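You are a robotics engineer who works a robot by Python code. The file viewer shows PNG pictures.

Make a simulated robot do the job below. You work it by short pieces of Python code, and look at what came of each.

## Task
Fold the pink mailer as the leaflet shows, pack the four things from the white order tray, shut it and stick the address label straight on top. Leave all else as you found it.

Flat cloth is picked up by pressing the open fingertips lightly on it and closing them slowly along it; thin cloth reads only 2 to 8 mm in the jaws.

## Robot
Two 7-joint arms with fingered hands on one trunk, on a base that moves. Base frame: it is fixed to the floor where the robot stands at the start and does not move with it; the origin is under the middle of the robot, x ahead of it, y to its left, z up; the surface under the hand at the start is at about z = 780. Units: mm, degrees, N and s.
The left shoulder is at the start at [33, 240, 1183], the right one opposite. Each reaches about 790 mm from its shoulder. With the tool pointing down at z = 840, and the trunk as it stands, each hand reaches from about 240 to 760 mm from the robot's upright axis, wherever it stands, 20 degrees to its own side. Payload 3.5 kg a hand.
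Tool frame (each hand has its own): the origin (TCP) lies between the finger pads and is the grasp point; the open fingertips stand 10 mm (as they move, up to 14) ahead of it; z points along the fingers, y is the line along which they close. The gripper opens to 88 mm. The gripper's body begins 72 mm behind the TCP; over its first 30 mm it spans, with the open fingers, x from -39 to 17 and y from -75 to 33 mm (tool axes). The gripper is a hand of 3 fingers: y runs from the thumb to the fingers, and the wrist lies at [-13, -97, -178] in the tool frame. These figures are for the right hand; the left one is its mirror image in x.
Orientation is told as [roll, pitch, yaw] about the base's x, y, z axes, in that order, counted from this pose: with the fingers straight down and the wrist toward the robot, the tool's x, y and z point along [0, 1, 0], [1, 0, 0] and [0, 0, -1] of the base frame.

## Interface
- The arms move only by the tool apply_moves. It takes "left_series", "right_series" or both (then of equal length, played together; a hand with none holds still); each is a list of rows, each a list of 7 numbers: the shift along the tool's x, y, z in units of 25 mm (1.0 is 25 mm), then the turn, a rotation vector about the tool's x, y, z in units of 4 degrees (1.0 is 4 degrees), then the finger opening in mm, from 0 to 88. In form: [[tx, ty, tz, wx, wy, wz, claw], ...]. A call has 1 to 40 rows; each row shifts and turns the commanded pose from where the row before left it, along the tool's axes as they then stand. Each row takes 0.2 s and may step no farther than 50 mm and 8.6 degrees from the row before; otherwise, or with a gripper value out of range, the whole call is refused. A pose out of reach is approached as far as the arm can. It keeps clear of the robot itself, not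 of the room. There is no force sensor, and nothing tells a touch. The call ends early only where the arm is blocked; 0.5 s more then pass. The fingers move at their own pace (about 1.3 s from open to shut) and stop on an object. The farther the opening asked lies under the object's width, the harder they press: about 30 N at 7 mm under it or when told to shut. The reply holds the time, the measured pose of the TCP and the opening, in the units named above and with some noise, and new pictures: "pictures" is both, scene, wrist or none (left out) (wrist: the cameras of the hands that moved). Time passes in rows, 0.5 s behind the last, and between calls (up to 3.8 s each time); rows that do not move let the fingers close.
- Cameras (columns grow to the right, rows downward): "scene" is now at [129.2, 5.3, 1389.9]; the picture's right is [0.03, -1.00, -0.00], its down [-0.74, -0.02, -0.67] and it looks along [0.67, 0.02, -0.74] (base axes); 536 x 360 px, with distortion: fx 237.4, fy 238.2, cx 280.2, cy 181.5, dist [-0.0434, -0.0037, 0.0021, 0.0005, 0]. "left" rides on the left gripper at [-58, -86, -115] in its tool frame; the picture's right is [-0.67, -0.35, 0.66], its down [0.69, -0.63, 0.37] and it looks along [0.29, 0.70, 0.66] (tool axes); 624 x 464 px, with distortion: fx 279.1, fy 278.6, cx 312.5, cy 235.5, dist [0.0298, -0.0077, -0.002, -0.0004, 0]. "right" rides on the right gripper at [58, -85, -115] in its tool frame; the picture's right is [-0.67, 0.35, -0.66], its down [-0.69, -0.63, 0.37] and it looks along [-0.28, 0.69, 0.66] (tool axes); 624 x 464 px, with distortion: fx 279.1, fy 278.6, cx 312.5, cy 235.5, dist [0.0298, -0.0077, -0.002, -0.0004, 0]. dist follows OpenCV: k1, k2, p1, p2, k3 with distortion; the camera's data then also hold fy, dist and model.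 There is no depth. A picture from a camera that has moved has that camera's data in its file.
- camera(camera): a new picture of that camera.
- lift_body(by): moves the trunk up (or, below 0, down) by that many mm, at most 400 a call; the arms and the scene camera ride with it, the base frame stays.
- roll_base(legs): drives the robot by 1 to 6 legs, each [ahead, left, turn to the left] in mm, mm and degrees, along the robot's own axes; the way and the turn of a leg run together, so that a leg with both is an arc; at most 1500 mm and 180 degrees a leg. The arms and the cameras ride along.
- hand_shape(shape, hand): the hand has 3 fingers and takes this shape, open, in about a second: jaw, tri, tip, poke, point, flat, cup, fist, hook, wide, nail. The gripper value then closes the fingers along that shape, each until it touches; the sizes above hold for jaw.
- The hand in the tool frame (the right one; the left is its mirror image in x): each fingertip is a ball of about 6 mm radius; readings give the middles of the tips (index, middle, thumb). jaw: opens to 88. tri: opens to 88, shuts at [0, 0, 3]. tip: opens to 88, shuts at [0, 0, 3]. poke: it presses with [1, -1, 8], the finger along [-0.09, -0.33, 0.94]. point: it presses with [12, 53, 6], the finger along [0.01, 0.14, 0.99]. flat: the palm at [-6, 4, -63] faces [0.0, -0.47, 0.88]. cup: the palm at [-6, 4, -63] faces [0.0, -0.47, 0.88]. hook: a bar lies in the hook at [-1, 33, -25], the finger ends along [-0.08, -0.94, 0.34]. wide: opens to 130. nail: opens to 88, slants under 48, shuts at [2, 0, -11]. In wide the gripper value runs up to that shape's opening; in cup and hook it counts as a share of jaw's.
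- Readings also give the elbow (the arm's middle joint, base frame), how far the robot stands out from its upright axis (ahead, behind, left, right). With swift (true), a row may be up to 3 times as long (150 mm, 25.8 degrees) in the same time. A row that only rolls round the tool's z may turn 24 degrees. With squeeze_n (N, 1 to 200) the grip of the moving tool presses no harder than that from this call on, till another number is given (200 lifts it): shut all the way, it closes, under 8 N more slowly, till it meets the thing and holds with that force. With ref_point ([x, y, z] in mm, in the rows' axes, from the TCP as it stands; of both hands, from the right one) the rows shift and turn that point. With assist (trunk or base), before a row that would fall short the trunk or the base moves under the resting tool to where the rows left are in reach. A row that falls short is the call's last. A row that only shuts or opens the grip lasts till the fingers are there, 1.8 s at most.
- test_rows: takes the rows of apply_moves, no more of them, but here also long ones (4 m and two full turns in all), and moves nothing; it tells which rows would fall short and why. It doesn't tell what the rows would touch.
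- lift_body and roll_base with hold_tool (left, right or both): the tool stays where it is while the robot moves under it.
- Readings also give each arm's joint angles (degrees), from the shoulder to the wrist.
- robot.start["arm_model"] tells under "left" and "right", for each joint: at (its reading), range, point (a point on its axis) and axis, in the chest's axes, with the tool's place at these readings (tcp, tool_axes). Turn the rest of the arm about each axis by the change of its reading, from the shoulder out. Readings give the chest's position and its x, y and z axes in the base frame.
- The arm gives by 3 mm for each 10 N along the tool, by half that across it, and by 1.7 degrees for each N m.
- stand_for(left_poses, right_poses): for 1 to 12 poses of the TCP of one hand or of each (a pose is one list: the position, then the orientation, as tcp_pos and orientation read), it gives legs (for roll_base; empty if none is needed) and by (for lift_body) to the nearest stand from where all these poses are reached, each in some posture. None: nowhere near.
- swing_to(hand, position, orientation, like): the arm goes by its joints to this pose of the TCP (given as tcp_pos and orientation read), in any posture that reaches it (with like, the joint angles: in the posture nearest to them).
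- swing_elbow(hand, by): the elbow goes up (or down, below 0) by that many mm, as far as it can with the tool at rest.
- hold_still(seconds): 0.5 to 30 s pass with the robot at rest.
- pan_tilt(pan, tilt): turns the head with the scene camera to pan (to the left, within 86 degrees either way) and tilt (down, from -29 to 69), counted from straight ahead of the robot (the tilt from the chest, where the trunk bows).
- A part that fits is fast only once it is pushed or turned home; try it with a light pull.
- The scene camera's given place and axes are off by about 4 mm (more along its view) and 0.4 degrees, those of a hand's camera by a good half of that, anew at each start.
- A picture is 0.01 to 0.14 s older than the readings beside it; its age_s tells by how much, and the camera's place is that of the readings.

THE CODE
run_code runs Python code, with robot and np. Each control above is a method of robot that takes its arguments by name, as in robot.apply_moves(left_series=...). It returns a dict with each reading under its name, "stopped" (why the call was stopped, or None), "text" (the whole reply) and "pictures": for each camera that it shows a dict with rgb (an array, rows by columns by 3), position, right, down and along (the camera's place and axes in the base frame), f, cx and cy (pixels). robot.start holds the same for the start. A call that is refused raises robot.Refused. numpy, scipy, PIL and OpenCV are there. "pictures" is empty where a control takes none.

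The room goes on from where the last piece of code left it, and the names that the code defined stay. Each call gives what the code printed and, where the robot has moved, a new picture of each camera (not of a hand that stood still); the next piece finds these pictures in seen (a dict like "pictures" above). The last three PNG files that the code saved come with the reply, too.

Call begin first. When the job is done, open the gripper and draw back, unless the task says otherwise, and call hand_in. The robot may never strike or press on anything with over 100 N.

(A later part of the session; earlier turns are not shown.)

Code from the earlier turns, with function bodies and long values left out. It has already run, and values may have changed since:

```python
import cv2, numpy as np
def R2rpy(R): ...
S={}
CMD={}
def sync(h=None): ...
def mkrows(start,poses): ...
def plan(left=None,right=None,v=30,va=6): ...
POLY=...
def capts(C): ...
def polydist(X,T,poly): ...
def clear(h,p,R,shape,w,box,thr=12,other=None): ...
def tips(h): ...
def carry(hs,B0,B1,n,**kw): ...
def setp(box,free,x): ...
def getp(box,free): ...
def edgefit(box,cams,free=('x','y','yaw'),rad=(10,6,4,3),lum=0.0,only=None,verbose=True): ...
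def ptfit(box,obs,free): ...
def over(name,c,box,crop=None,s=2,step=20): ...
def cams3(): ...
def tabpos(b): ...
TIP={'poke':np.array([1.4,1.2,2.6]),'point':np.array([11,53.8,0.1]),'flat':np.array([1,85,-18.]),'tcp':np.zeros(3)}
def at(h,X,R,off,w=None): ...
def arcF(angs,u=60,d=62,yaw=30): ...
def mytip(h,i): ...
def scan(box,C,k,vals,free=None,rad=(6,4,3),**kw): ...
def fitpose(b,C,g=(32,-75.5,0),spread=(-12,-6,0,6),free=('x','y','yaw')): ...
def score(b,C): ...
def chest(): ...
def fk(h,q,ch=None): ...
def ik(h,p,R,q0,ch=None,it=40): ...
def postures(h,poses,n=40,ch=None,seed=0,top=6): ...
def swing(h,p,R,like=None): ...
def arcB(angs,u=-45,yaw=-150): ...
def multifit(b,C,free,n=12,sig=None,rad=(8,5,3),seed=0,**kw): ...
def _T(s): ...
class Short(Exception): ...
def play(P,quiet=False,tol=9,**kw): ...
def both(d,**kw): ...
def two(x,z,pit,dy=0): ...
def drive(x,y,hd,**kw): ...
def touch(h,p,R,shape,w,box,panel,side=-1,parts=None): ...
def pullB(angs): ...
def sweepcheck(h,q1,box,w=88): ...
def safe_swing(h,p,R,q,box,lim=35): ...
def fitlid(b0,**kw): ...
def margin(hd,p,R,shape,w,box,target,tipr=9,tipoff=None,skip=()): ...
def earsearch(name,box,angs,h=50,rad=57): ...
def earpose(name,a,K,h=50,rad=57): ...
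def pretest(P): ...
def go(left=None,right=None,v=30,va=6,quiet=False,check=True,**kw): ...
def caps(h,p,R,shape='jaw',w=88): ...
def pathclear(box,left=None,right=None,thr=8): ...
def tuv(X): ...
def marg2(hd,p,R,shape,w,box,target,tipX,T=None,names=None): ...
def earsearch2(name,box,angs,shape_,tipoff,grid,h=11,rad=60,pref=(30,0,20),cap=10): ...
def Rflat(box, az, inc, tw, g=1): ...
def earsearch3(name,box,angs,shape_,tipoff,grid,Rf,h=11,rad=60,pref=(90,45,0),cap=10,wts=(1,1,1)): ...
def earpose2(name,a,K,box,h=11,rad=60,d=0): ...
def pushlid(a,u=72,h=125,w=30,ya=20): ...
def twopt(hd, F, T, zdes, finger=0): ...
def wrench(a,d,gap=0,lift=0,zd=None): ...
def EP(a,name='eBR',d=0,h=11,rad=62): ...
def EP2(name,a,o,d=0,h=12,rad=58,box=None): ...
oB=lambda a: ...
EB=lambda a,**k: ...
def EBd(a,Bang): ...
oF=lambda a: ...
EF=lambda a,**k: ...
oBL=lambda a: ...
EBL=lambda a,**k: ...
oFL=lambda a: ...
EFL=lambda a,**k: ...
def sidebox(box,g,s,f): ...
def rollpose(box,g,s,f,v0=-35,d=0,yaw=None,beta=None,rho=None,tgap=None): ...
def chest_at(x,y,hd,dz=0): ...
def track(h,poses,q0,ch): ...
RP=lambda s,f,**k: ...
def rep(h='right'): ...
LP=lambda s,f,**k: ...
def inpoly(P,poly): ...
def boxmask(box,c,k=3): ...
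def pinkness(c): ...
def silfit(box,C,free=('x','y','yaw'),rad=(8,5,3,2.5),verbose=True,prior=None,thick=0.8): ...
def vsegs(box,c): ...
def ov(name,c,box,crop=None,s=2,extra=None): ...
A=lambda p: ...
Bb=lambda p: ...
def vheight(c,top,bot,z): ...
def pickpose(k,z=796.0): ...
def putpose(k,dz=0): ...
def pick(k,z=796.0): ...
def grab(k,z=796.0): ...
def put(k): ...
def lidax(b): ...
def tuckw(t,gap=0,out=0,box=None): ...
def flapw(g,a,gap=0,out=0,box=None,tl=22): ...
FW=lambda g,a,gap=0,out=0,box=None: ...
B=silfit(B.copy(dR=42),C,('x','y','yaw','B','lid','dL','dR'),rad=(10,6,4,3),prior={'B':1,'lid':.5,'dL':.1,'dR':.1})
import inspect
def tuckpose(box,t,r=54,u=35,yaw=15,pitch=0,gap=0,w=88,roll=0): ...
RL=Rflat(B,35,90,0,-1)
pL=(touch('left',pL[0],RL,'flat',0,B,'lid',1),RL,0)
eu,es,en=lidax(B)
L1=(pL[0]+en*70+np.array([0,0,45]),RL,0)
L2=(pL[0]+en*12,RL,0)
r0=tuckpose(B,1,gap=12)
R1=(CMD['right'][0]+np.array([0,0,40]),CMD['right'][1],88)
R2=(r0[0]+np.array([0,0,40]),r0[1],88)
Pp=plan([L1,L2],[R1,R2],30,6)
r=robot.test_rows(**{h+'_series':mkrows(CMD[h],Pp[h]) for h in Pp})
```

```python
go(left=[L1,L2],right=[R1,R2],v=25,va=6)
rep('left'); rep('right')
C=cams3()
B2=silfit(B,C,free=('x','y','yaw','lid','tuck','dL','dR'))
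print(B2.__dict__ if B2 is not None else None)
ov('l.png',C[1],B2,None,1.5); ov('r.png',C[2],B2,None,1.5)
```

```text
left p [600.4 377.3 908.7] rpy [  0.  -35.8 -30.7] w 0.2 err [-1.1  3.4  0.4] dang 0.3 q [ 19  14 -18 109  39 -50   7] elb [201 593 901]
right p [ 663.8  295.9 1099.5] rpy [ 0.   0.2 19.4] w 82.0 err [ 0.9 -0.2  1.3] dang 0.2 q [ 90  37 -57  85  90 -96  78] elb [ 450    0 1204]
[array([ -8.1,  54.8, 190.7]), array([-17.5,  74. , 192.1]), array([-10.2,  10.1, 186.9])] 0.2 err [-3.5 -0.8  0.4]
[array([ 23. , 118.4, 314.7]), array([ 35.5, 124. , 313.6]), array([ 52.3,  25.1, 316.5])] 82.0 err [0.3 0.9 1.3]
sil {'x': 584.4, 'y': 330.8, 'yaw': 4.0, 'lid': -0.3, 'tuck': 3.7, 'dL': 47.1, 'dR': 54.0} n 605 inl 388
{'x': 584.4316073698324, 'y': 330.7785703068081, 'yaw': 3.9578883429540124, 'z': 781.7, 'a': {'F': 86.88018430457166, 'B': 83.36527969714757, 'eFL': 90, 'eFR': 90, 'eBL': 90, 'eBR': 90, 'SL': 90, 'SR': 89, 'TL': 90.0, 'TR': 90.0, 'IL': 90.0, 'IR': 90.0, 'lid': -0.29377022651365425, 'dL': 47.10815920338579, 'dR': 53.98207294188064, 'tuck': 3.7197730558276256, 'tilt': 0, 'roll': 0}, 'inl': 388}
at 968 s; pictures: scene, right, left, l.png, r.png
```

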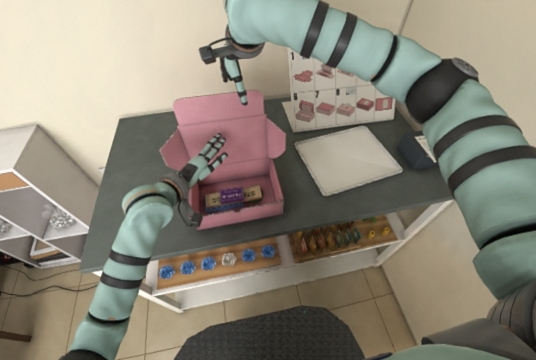

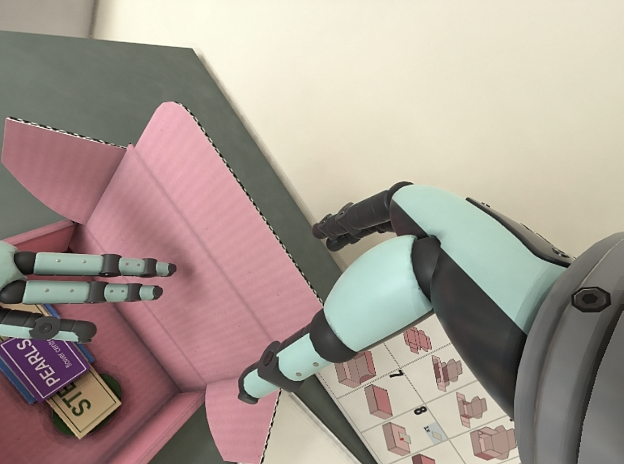

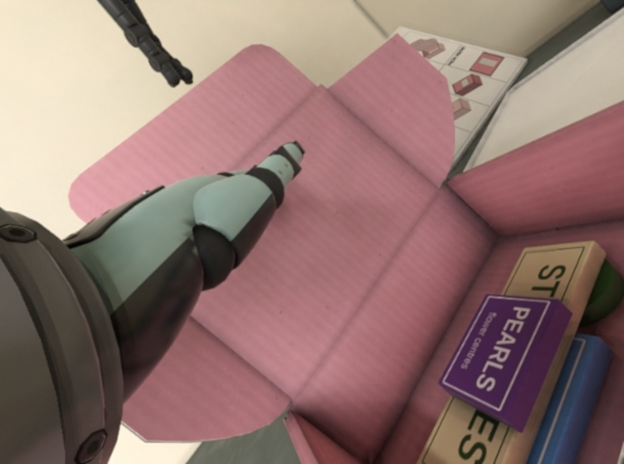

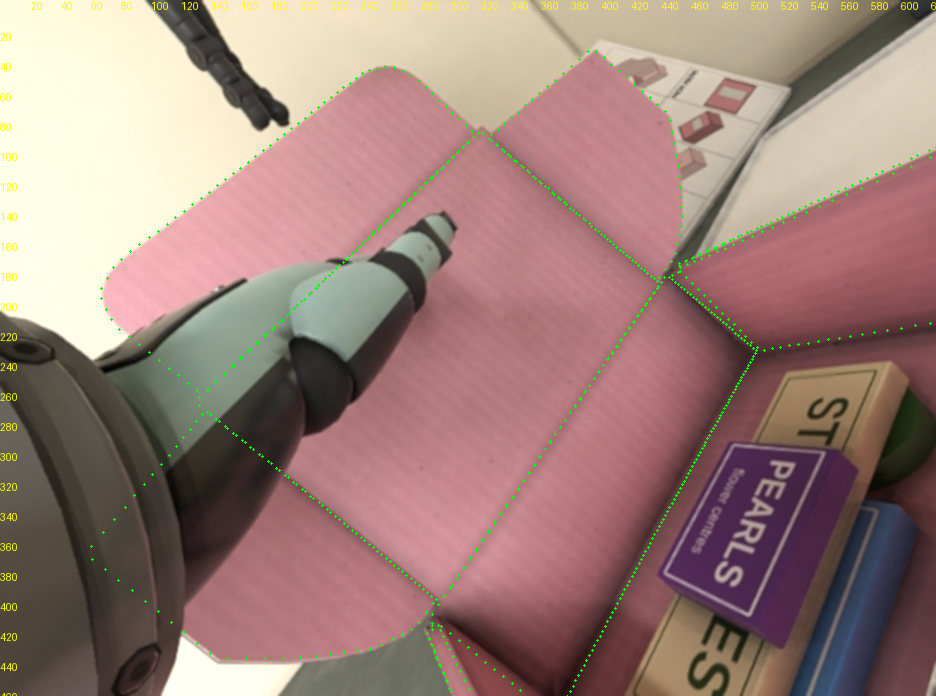

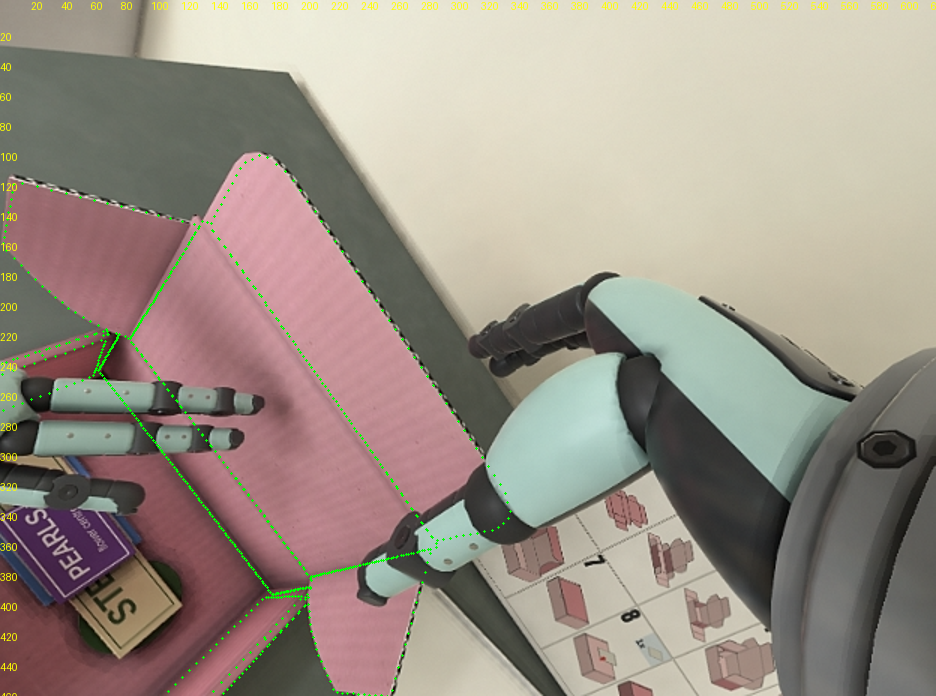

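```python
B=B.copy(lid=1.0,dL=46,dR=54.5,tuck=2); B.x,B.y,B.yaw=585.9,330.1,4.25
for h,w in (('left',0),('right',88)): sync(h); CMD[h][2]=w
RL=Rflat(B,35,90,0,-1)
pL=at('left',B.pt('lid',-10,150.5+119,7.2),RL,'flat',0)
pL=(touch('left',pL[0],RL,'flat',0,B,'lid',1),RL,0)
go(left=[pL],right=[tuckpose(B,2,gap=10)],v=10)
go(right=[tuckpose(B,t) for t in range(5,56,10)],v=8)
rep('left'); rep('right')
C=cams3()
b=silfit(B.copy(tuck=45),C,free=('x','y','yaw','lid','tuck'))
ov('l.png',C[1],b,None,1.5); ov('r.png',C[2],b,None,1.5)
```

```text
left p [616.4 370.9 907.5] rpy [  0.2 -36.2 -30.8] w 0.2 err [ 1.   0.4 -1.8] dang 0.3 q [ 21  14 -18 105  38 -48   6] elb [215 588 906]
right p [ 662.   295.7 1057.4] rpy [ 0.   0.  19.5] w 82.0 err [-1.  -0.8 -0.5] dang 0.2 q [ 86  36 -58  87  84 -93  78] elb [ 445    1 1183]
right p [ 602.1  290.7 1047.2] rpy [-0.1 -0.5 19.3] w 83.4 err [ 0.8 -1.2  0.1] dang 0.5 q [ 83  40 -60 103  85 -99  92] elb [ 445  -27 1176]
[array([  2.1,  69.4, 188.9]), array([ -7.2,  87. , 187.4]), array([ -0.1,  24.8, 184.6])] 0.2 err [ 1.6 -0.  -2.8]
[array([ 21.8,  61.6, 264.6]), array([ 36.3,  63.7, 262. ]), array([ 53.4, -35.3, 263.6])] 83.4 err [1.2 0.7 0.1]
sil {'x': 625.5, 'y': 336.5, 'yaw': -7.8, 'lid': 20.9, 'tuck': 19.0} n 743 inl 460
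at 972 s; pictures: scene, right, left, l.png, r.png
```

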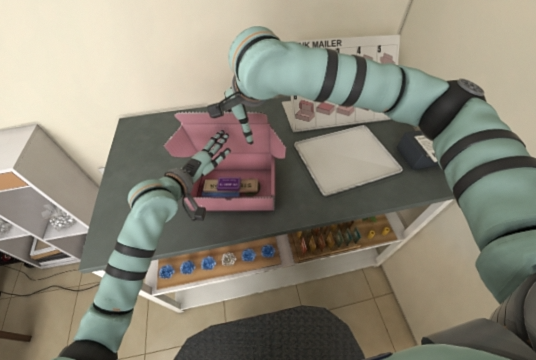

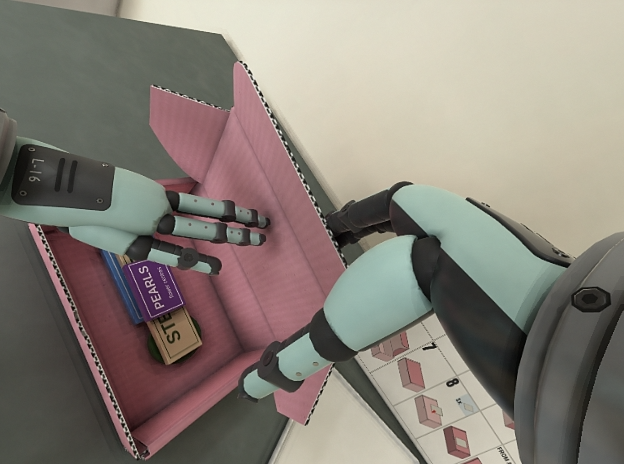

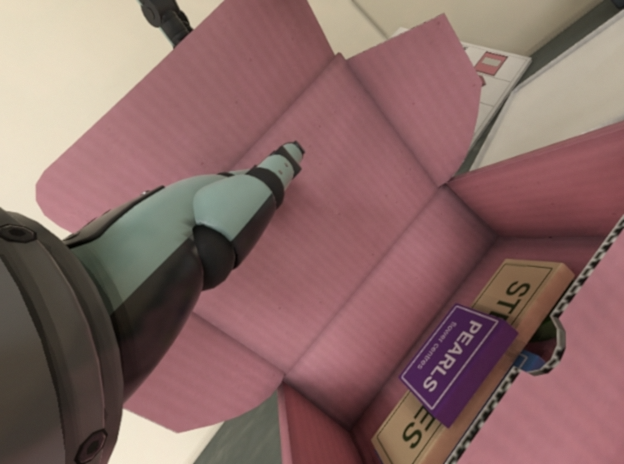

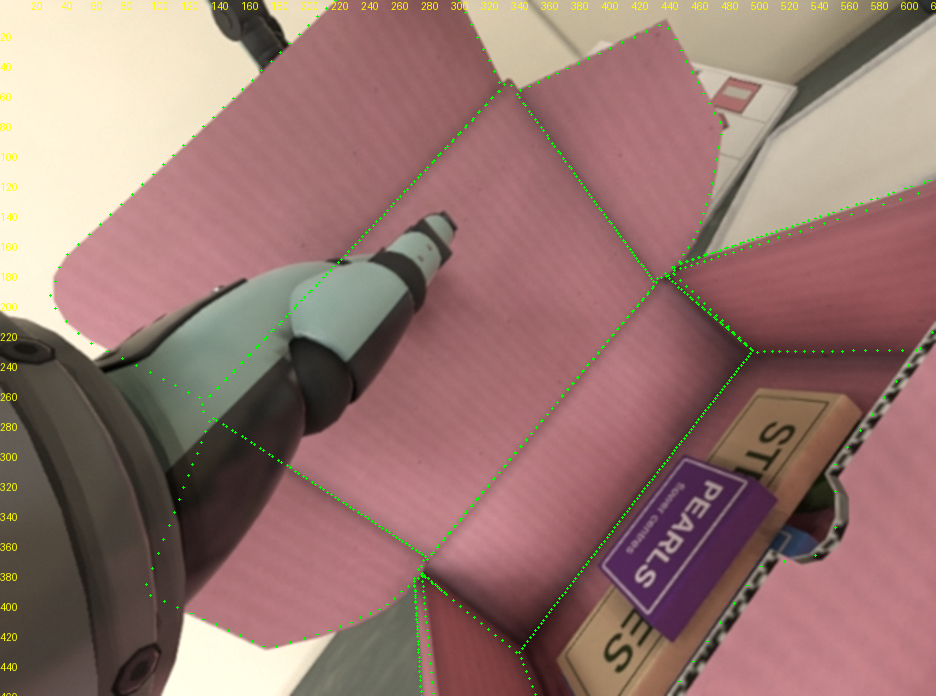

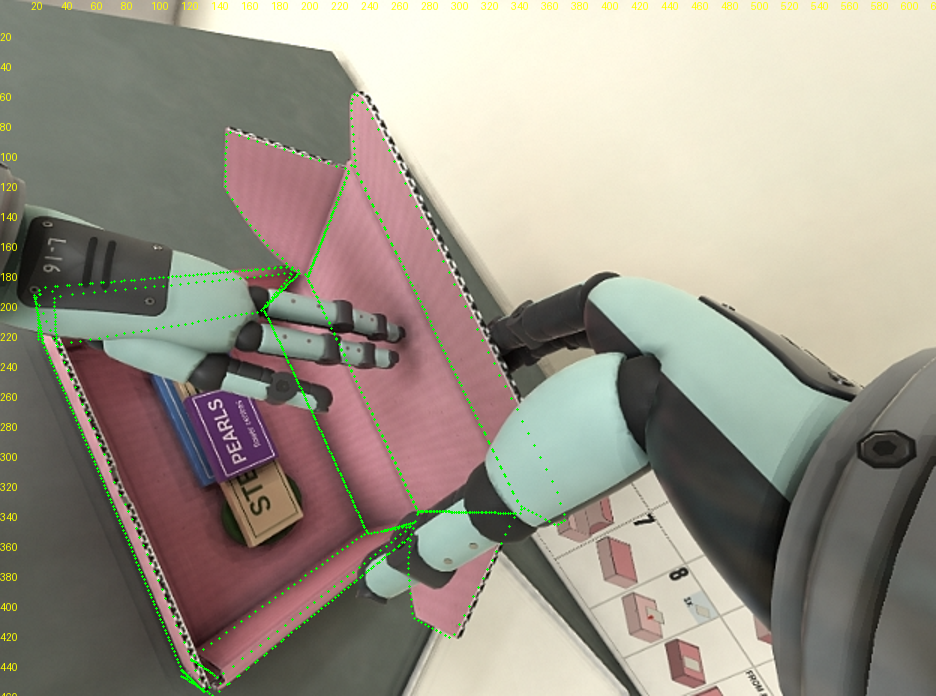

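```python
B1=b
r=CMD['right']
go(right=[(r[0]+np.array([45,-5,8]),r[1],88),(r[0]+np.array([100,-10,15]),r[1],88),(r[0]+np.array([110,-10,50]),r[1],88)],v=12)
C=cams3()
b=silfit(B1.copy(lid=4,tuck=3),C,free=('x','y','yaw','lid','tuck','dL','dR'))
ov('l.png',C[1],b,None,1.5); ov('r.png',C[2],b,None,1.5)
```

```text
right p [ 710.3  283.  1096.3] rpy [ 0.  -0.1 19.6] w 85.7 err [-1.   1.1 -0.8] dang 0.4 q [ 90  34 -54  72  88 -92  66] elb [ 453   15 1203]
sil {'x': 626.6, 'y': 337.6, 'yaw': -9.3, 'lid': 6.3, 'tuck': 6.8, 'dL': 44.2, 'dR': 53.2} n 706 inl 418
at 975 s; pictures: scene, right, l.png, r.png
```

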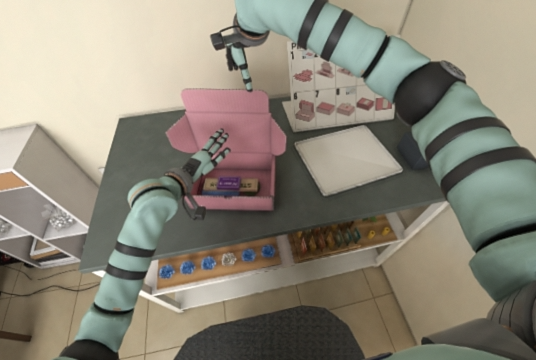

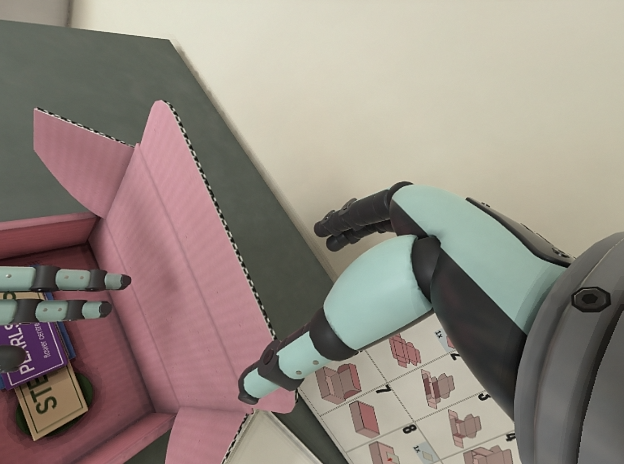

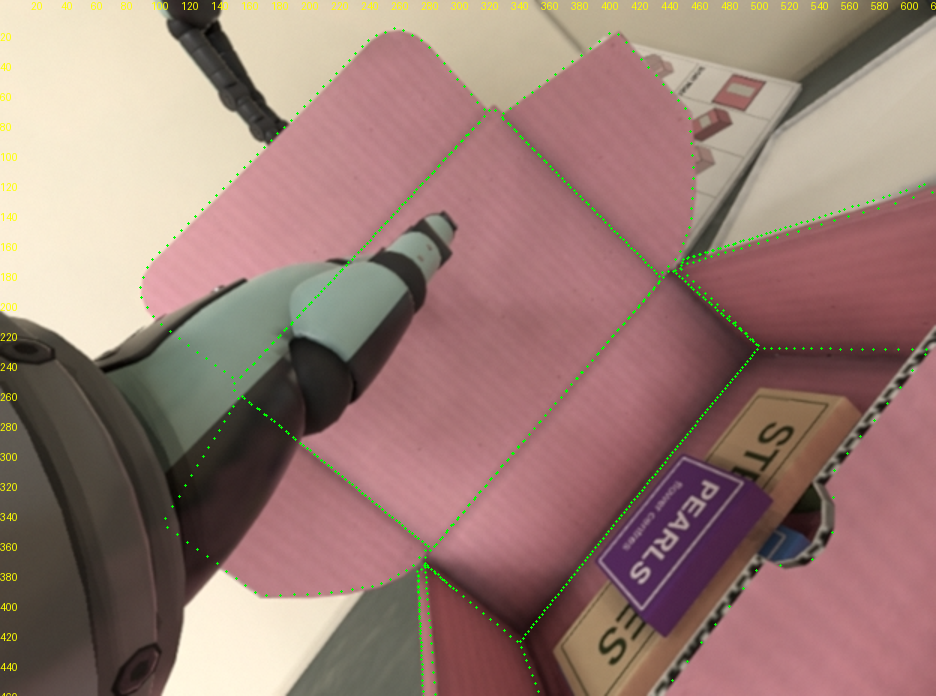

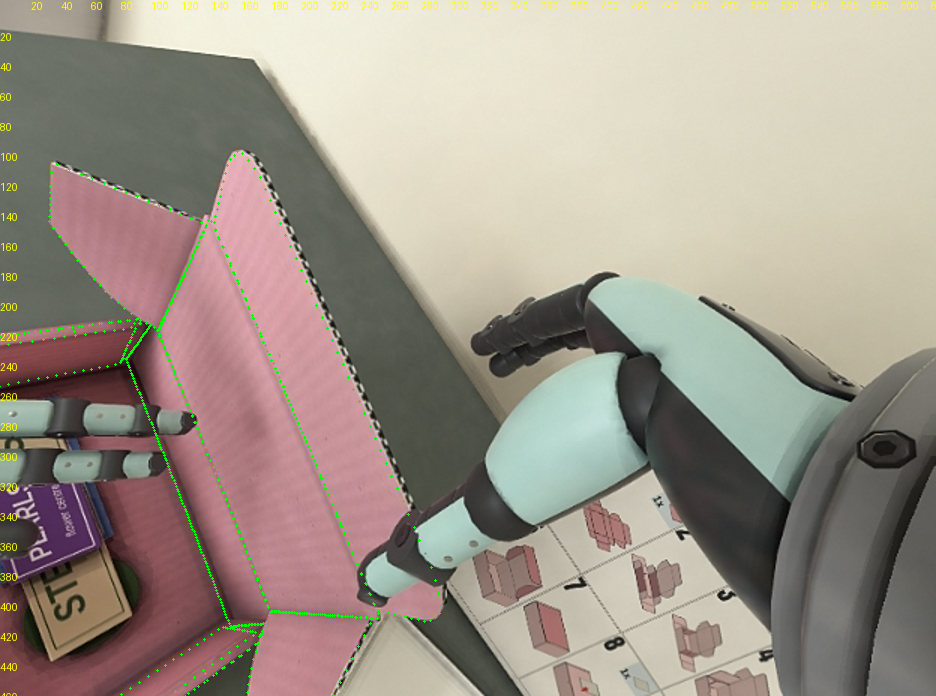

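```python
B=b.copy(lid=5.5,tuck=6); 
def contact(h,ps,shape,box,panel):
    X,r,N=capts(caps(h,ps[0],ps[1],shape,ps[2])); T=box.T()[panel]
    d=polydist(X,T,POLY[panel])-r-0.9; i=d.argmin(); q=np.linalg.inv(T)@np.append(X[i],1)
    return N[i],round(d[i],1),np.round(q[:3],1)
def tuck2(box,t,gap=0):
    r=np.interp(t,[0,40,100],[52,39,39]); pit=np.interp(t,[0,50],[12,0])
    return tuckpose(box,t,r=r,u=7,yaw=0,pitch=pit,gap=gap)
def sup(box,s,gap=0,az=30,inc=95):
    R=Rflat(box,az,inc,0,-1); p=at('left',box.pt('lid',0,150.5+s,7.2),R,'flat',0)[0]
    p=touch('left',p,R,'flat',0,box,'lid',1); return (p+lidax(box)[2]*gap,R,0)
sf=lambda t:np.interp(t,[0,100],[142,122])
for t in (5,20,40,60,80,90,100):
    ps=tuck2(B,t); pl=sup(B,sf(t)); bb=B.copy(tuck=t)
    print(t,contact('right',ps,'jaw',bb,'tuck'),contact('left',pl,'flat',bb,'lid'),clear('right',ps[0],ps[1],'jaw',88,bb,thr=15,other=('left',pl[0],pl[1],'flat',0)),'|',clear('left',pl[0],pl[1],'flat',0,bb,thr=15))
ch=None
print(np.round(track('right',[tuck2(B,t) for t in (5,40,100)],np.array(S['right_joint angles']),None)[0]) if False else '')
_=postures('right',[tuck2(B,t) for t in (5,40,100)],top=2); _=postures('left',[sup(B,140),sup(B,122)],top=2)
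```

```text
5 ('mid', np.float64(-0.0), array([  7. , 348.8,  -6.9])) ('mid', np.float64(-0.0), array([  1.7, 291.4,   6.9])) {'tuck': ('mid', 0.1)} | {'lid': ('mid', 0.1), 'tuck': ('mid', 2.4)}
20 ('index', np.float64(0.0), array([ -7. , 343.9,  -6.9])) ('mid', np.float64(0.0), array([  1.7, 288.4,   6.9])) {'tuck': ('index', 0.1)} | {'lid': ('mid', 0.1), 'tuck': ('mid', 4.6)}
40 ('index', np.float64(0.0), array([ -7. , 337.3,  -6.9])) ('mid', np.float64(0.0), array([  1.7, 284.4,   6.9])) {'tuck': ('index', 0.1), 'hand': ('index', 'mid', 35.6)} | {'lid': ('mid', 0.1), 'tuck': ('mid', 8.0)}
60 ('index', np.float64(-0.0), array([ -7. , 337. ,  -6.9])) ('mid', np.float64(0.0), array([  1.7, 280.4,   6.9])) {'tuck': ('index', 0.1), 'hand': ('index', 'mid', 31.6)} | {'lid': ('mid', 0.1), 'tuck': ('mid', 11.6)}
80 ('index', np.float64(0.0), array([ -7. , 336.7,  -6.9])) ('mid', np.float64(0.0), array([  1.7, 276.4,   6.9])) {'tuck': ('index', 0.1), 'hand': ('mid', 'index', 24.3)} | {'lid': ('mid', 0.1)}
90 ('index', np.float64(0.0), array([ -7. , 336.5,  -6.9])) ('mid', np.float64(-0.0), array([  1.7, 274.4,   6.9])) {'tuck': ('index', 0.1), 'hand': ('mid', 'index', 19.7)} | {'lid': ('mid', 0.1)}
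100 ('index', np.float64(0.0), array([ -7. , 336.3,  -6.9])) ('mid', np.float64(0.0), array([  1.7, 272.4,   6.9])) {'tuck': ('index', 0.1), 'hand': ('mid', 'index', 15.0)} | {'lid': ('mid', 0.1), 'tuck': ('palm', 11.2)}

margin 46 [108  25 -86  63 110 -94 103] -> [108  27 -95  85  94 -89 126] elbow [ 447   90 1268] [ 449   79 1265]
margin 41 [  92   18  -54   62   93 -118  107] -> [  85   22  -63   85   82 -119  125] elbow [ 453   96 1191] [ 452   68 1149]
margin 50 [ 42  37 -45  94  32 -20  30] -> [ 41  36 -46  92  30 -17  29] elbow [303 675 997] [299 671 990]
margin 50 [ 49  42 -55  94  10 -17  59] -> [ 47  40 -55  92   7 -15  58] elbow [ 319  689 1027] [ 314  684 1016]
at 975 s; pictures: none, as the robot has not moved
```

```python
for h,w in (('left',0),('right',88)): sync(h); CMD[h][2]=w
sf=lambda t:np.interp(t,[0,100],[140,120])
l=sup(B,140,gap=10); r=tuck2(B,6,gap=12); r1=(r[0]+np.array([0,0,40]),r[1],88)
pathclear(B,left=[l,l],right=[r1,r],thr=15)
go(left=[l,l],right=[r1,r],v=15,va=5)
rep('left'); rep('right')
C=cams3()
bl=silfit(B,[C[1]],free=('x','y','yaw','lid','tuck'));br=silfit(B,[C[2]],free=('x','y','yaw','lid','tuck'))
b=silfit(B,C,free=('x','y','yaw','lid','tuck'))
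for q in (B,bl,br,b): print(np.round(q.pt('lid',0,150.5+140,0),1),np.round(q.pt('tuck',0,297.5+50,0),1))
ov('l.png',C[1],b,None,1.5); ov('r.png',C[2],b,None,1.5)
```

```text
clear: {('left', 'lid'): (('mid', 10.1), '8/12'), ('left', 'tuck'): (('mid', 11.5), '8/12'), ('right', 'tuck'): (('mid', 12.1), '12/12')}
left p [647.2 355.5 926.8] rpy [  0.  -41.1 -38.8] w 0.2 err [1.2 0.6 1.5] dang 0.5 q [ 30  21 -24  97  54 -36  -4] elb [262 620 934]
right p [ 680.6  331.5 1068.1] rpy [-0.2 10.2 -9.8] w 85.7 err [1.5 0.4 1.4] dang 0.6 q [  98   21  -63   59   97 -110  104] elb [ 449   95 1220]
[array([ 10.6,  53.7, 213.4]), array([ -1.7,  70.1, 217.2]), array([ 13.2,   9.5, 206.2])] 0.2 err [-0.8  1.1  1.5]
[array([ -6.8, 103.4, 275.7]), array([  6.8, 102.5, 273.7]), array([ -3.2,   4.6, 293.8])] 85.7 err [-0.7  1.4  1.4]
sil {'x': 630.3, 'y': 339.9, 'yaw': -9.4, 'lid': 9.4, 'tuck': -3.6} n 117 inl 99
sil {'x': 631.4, 'y': 337.3, 'yaw': -9.0, 'lid': 8.9, 'tuck': 2.8} n 176 inl 130
sil {'x': 626.1, 'y': 337.4, 'yaw': -9.0, 'lid': 5.9, 'tuck': 7.7} n 680 inl 397
[712.4 323.6 996.2] [ 708.4  324.2 1053. ]
[706.6 327.3 996. ] [ 707.   327.2 1053. ]
[709.1 324.9 996.1] [ 704.4  325.7 1052.9]
[710.9 323.9 996.2] [ 705.1  324.9 1052.8]
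at 978 s; pictures: scene, right, left, l.png, r.png
```

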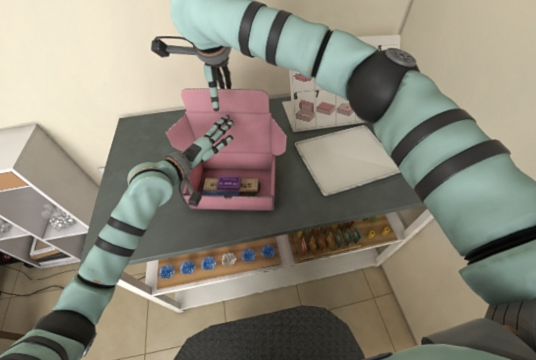

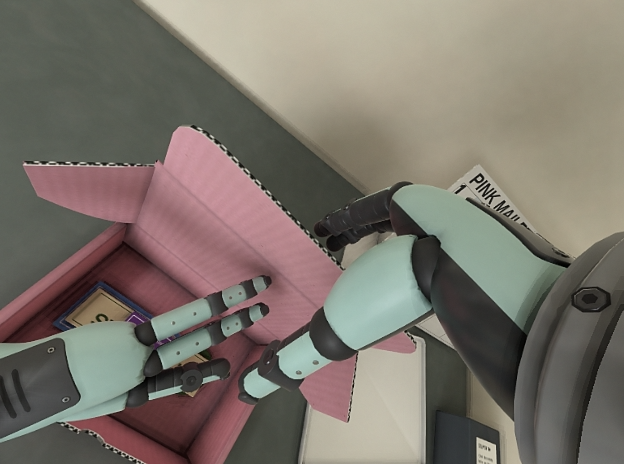

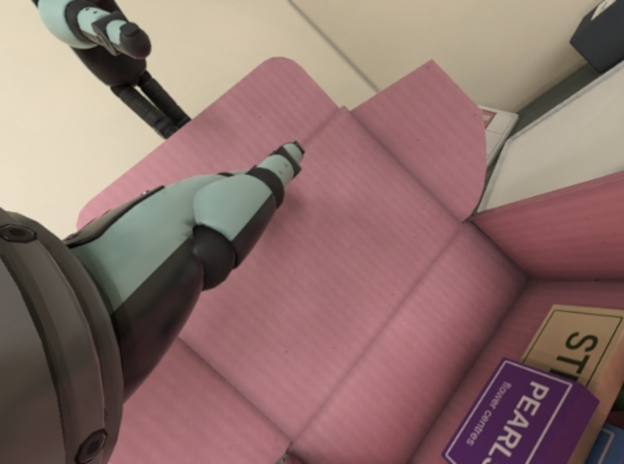

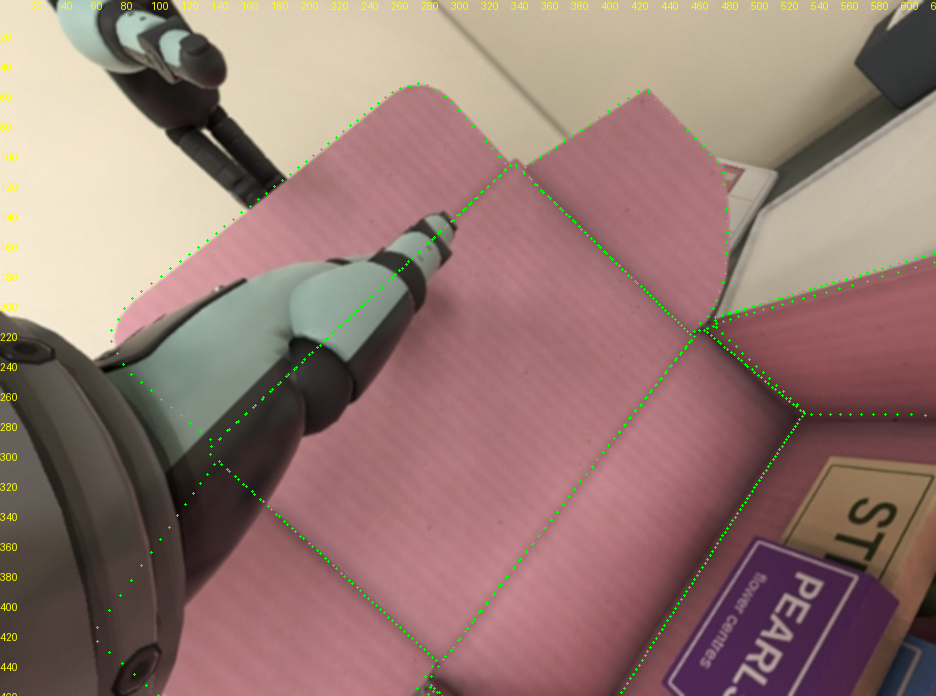

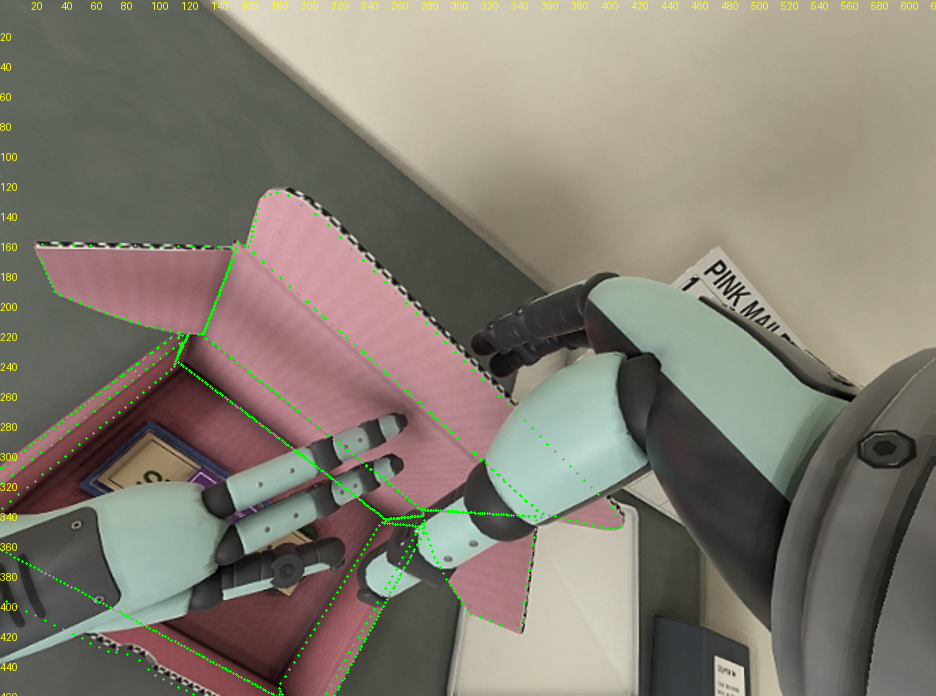

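```python
for h,w in (('left',0),('right',88)): sync(h); CMD[h][2]=w
sf=lambda t:np.interp(t,[0,45,100],[141,131,119])
go(left=[sup(B,141)],right=[tuck2(B,6,gap=3)],v=8,quiet=True)
ts=list(range(9,46,6))
go(left=[sup(B,sf(t)) for t in ts],right=[tuck2(B,t) for t in ts],v=6,va=4)
rep('left'); rep('right')
C=cams3()
b=silfit(B.copy(tuck=40),C,free=('x','y','yaw','lid','tuck'))
ov('l.png',C[1],b,None,1.5); ov('r.png',C[2],b,None,1.5)
```

```text
left p [653.6 351.9 919. ] rpy [  0.1 -42.5 -39.8] w 0.2 err [-2.1 -1.4  2.9] dang 1.6 q [ 32  22 -26  93  56 -30  -9] elb [266 620 940]
right p [ 641.   337.  1041.9] rpy [ 0.4  0.6 -9.1] w 84.8 err [-0.4 -0.2  2.3] dang 0.7 q [  94   26  -69   81   89 -111  121] elb [ 454   62 1201]
[array([ 12.9,  58.5, 206.7]), array([  2.7,  76.2, 209.3]), array([ 14.9,  14.5, 198.5])] 0.2 err [ 1.7 -1.8  2.9]
[array([ -6.7,  64.4, 258.5]), array([  7.3,  65.6, 257.8]), array([ -1.6, -35.9, 259.2])] 84.8 err [ 0.3 -0.3  2.3]
sil {'x': 628.7, 'y': 336.8, 'yaw': -9.1, 'lid': 7.7, 'tuck': 34.2} n 614 inl 379
at 980 s; pictures: scene, right, left, l.png, r.png
```

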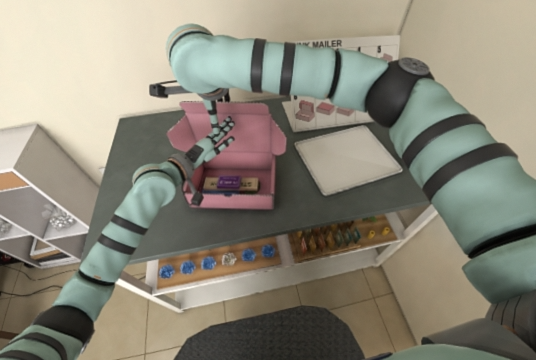

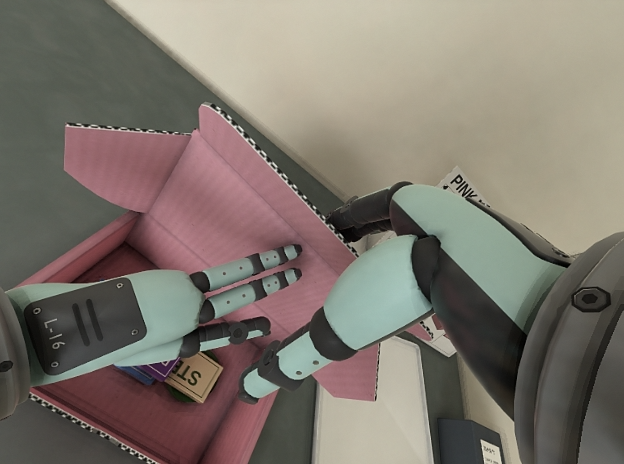

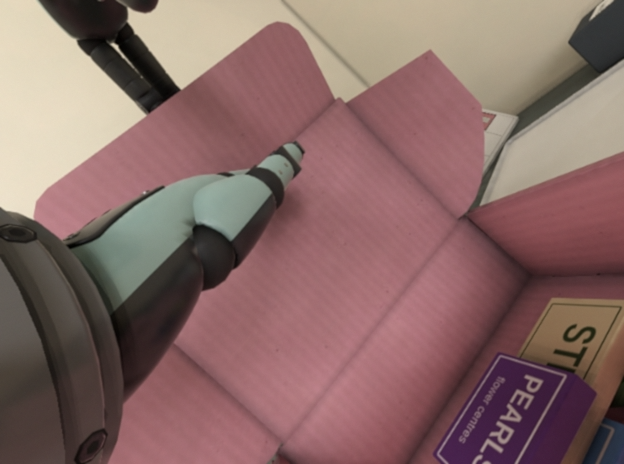

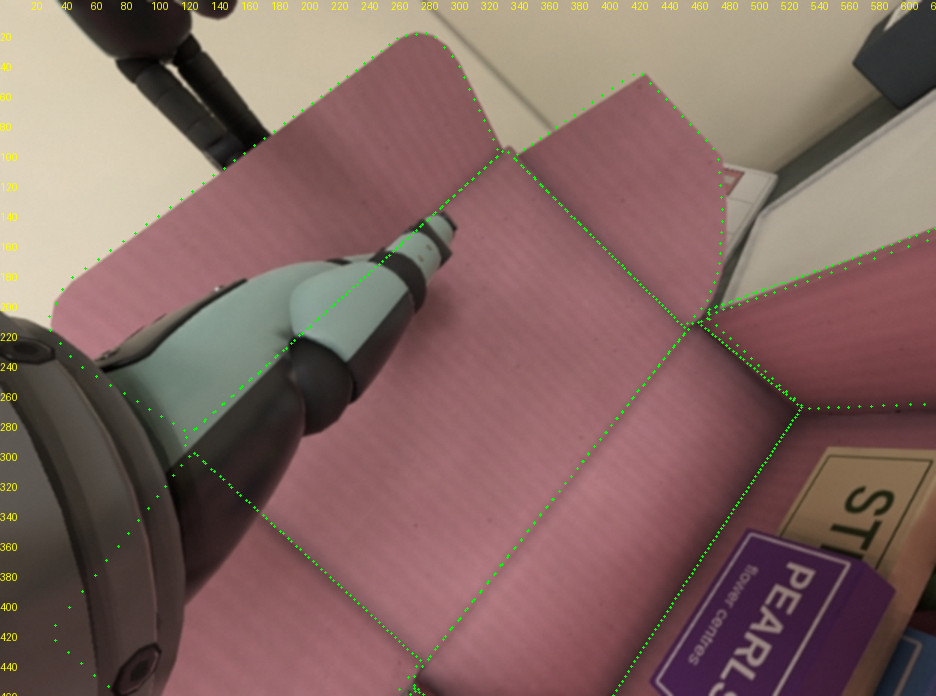

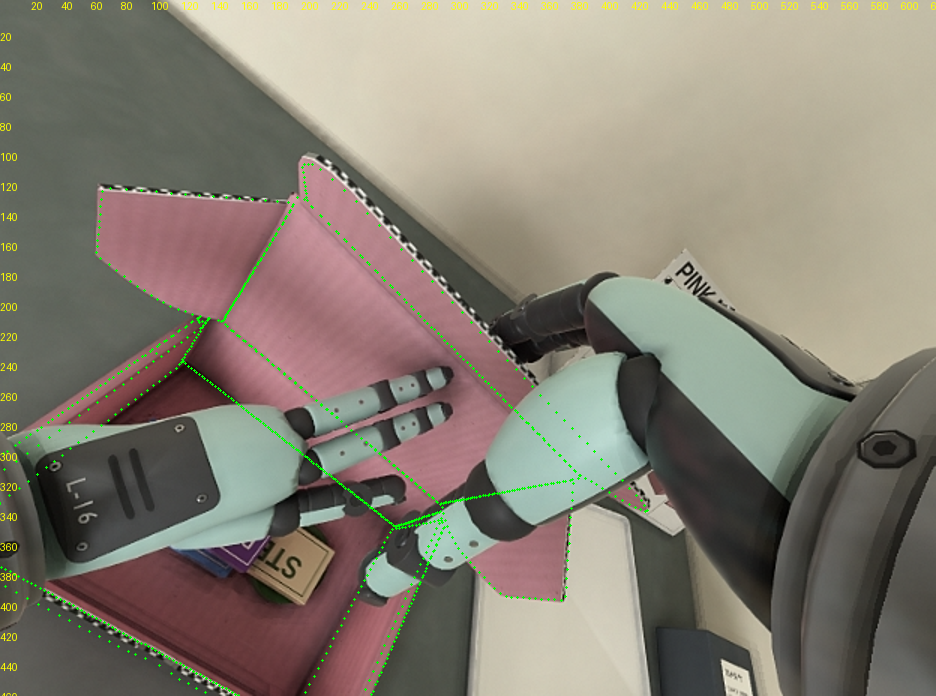

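```python
ts=list(range(51,82,6))
go(left=[sup(B,sf(t)) for t in ts],right=[tuck2(B,t) for t in ts],v=6,va=4)
rep('left'); rep('right')
C=cams3()
b=silfit(B.copy(tuck=70),C,free=('x','y','yaw','lid','tuck'))
ov('l.png',C[1],b,None,1.5); ov('r.png',C[2],b,None,1.5)
```

```text
left p [653.9 352.2 909.6] rpy [  0.4 -42.2 -40.2] w 0.2 err [-1.6 -1.1  1.4] dang 1.4 q [ 32  23 -27  92  58 -29 -11] elb [263 623 938]
right p [ 626.9  339.  1020.6] rpy [ 0.3 -0.2 -9.3] w 85.1 err [ 0.2 -0.6  1.7] dang 0.4 q [  92   26  -71   86   87 -111  126] elb [ 452   63 1195]
[array([ 13.1,  58.9, 197. ]), array([  2.6,  75.4, 200.7]), array([ 14.8,  14.8, 189. ])] 0.2 err [ 1.3 -1.4  1.4]
[array([ -6.9,  43.3, 235.5]), array([  6.9,  49.5, 236.2]), array([ -1.5, -50.2, 237.2])] 85.1 err [0.6 0.3 1.7]
sil {'x': 632.6, 'y': 332.2, 'yaw': -3.5, 'lid': 11.8, 'tuck': 74.7} n 427 inl 288
at 983 s; pictures: scene, right, left, l.png, r.png
```

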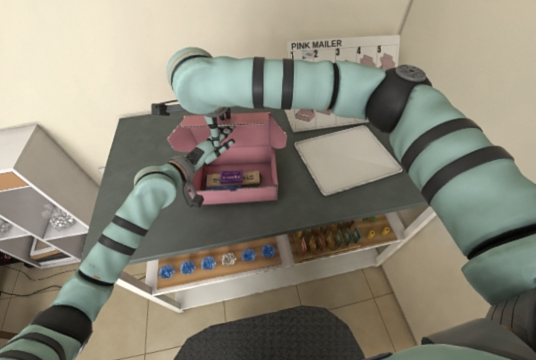

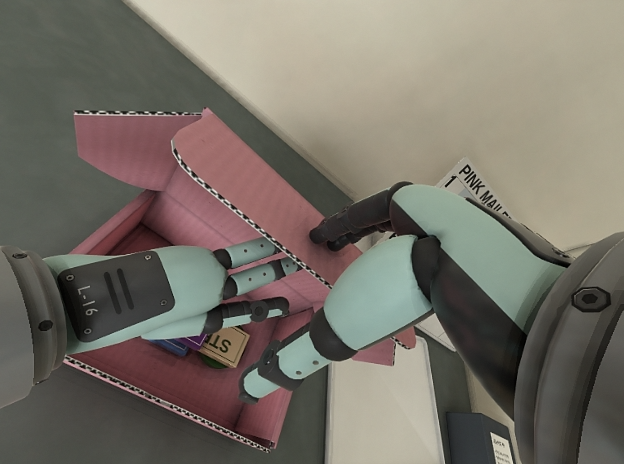

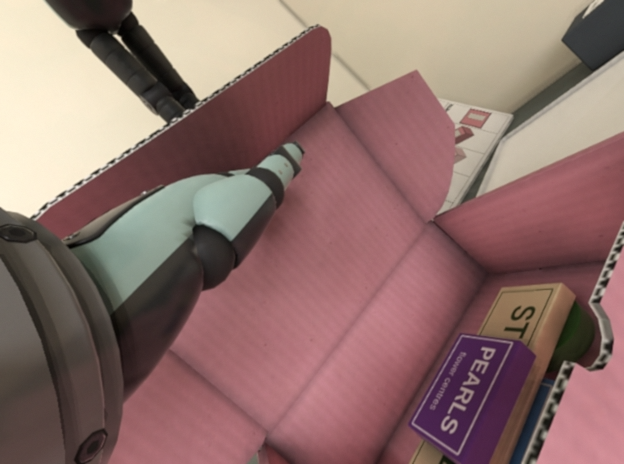

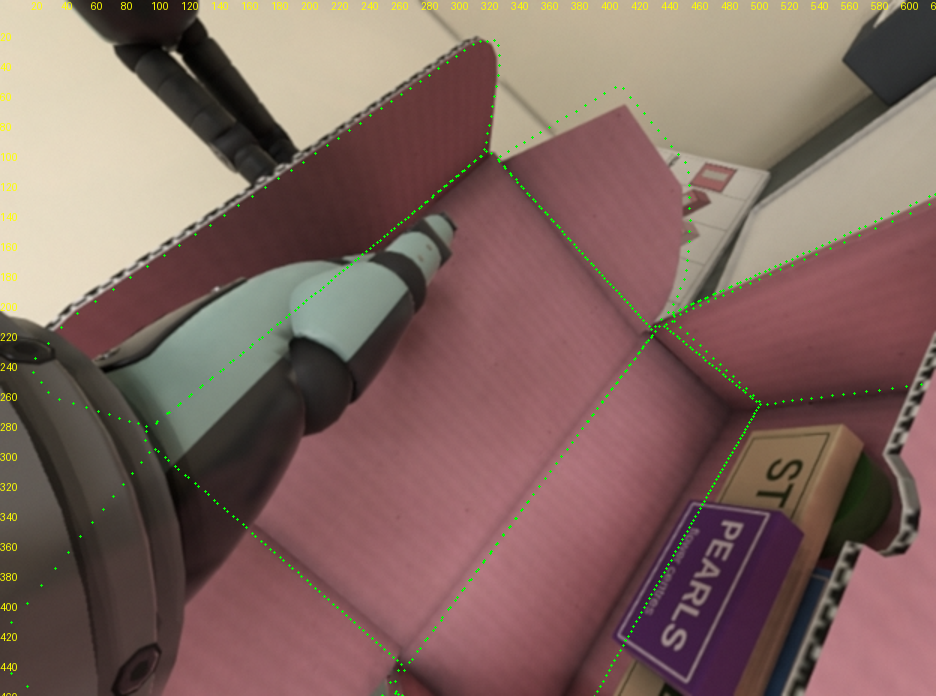

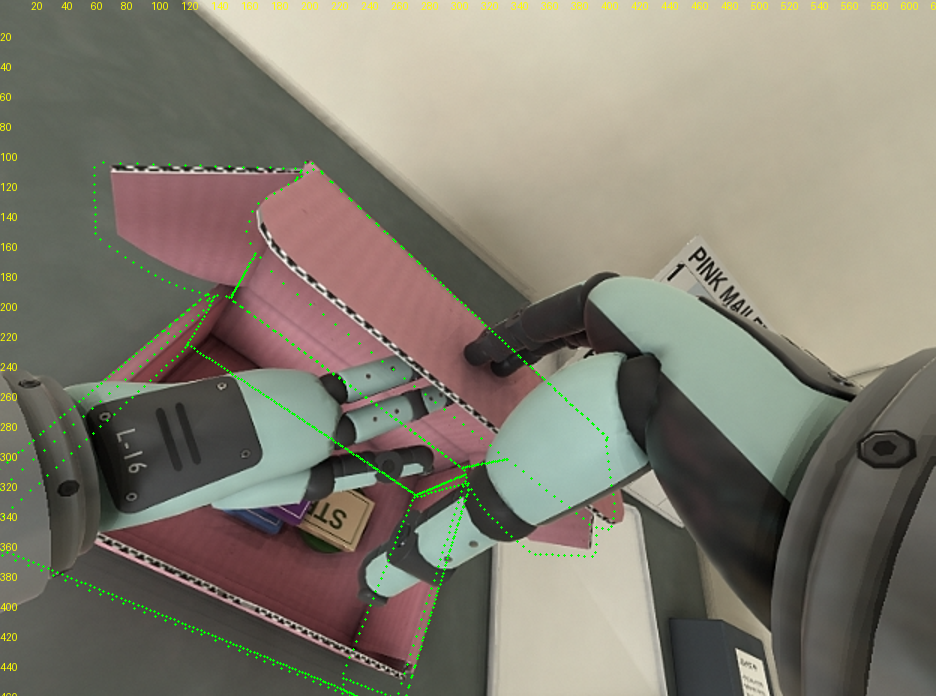

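```python
for tl in (-6,0,6):
    b=silfit(b.copy(tilt=tl),C,free=('x','y','yaw','lid','tuck','tilt','B','z','dL','dR'),rad=(14,8,5,3,2.5))
    print(b.inl)
ov('l.png',C[1],b,None,1.5); ov('r.png',C[2],b,None,1.5); ov('s.png',C[0],b,(150,90,320,220),5)
```

```text
sil {'x': 649.7, 'y': 332.4, 'yaw': -3.6, 'lid': 18.7, 'tuck': 57.4, 'tilt': -4.9, 'B': 83.5, 'z': 782.0, 'dL': 47.0, 'dR': 47.7} n 604 inl 472
472
sil {'x': 656.8, 'y': 330.6, 'yaw': -3.8, 'lid': 12.0, 'tuck': 64.1, 'tilt': 0.1, 'B': 88.6, 'z': 779.9, 'dL': 47.5, 'dR': 52.0} n 678 inl 525
525
sil {'x': 656.8, 'y': 330.6, 'yaw': -3.8, 'lid': 12.0, 'tuck': 61.2, 'tilt': 0.1, 'B': 88.6, 'z': 779.9, 'dL': 47.4, 'dR': 52.2} n 638 inl 488
488
at 983 s; pictures: l.png, r.png, s.png
```

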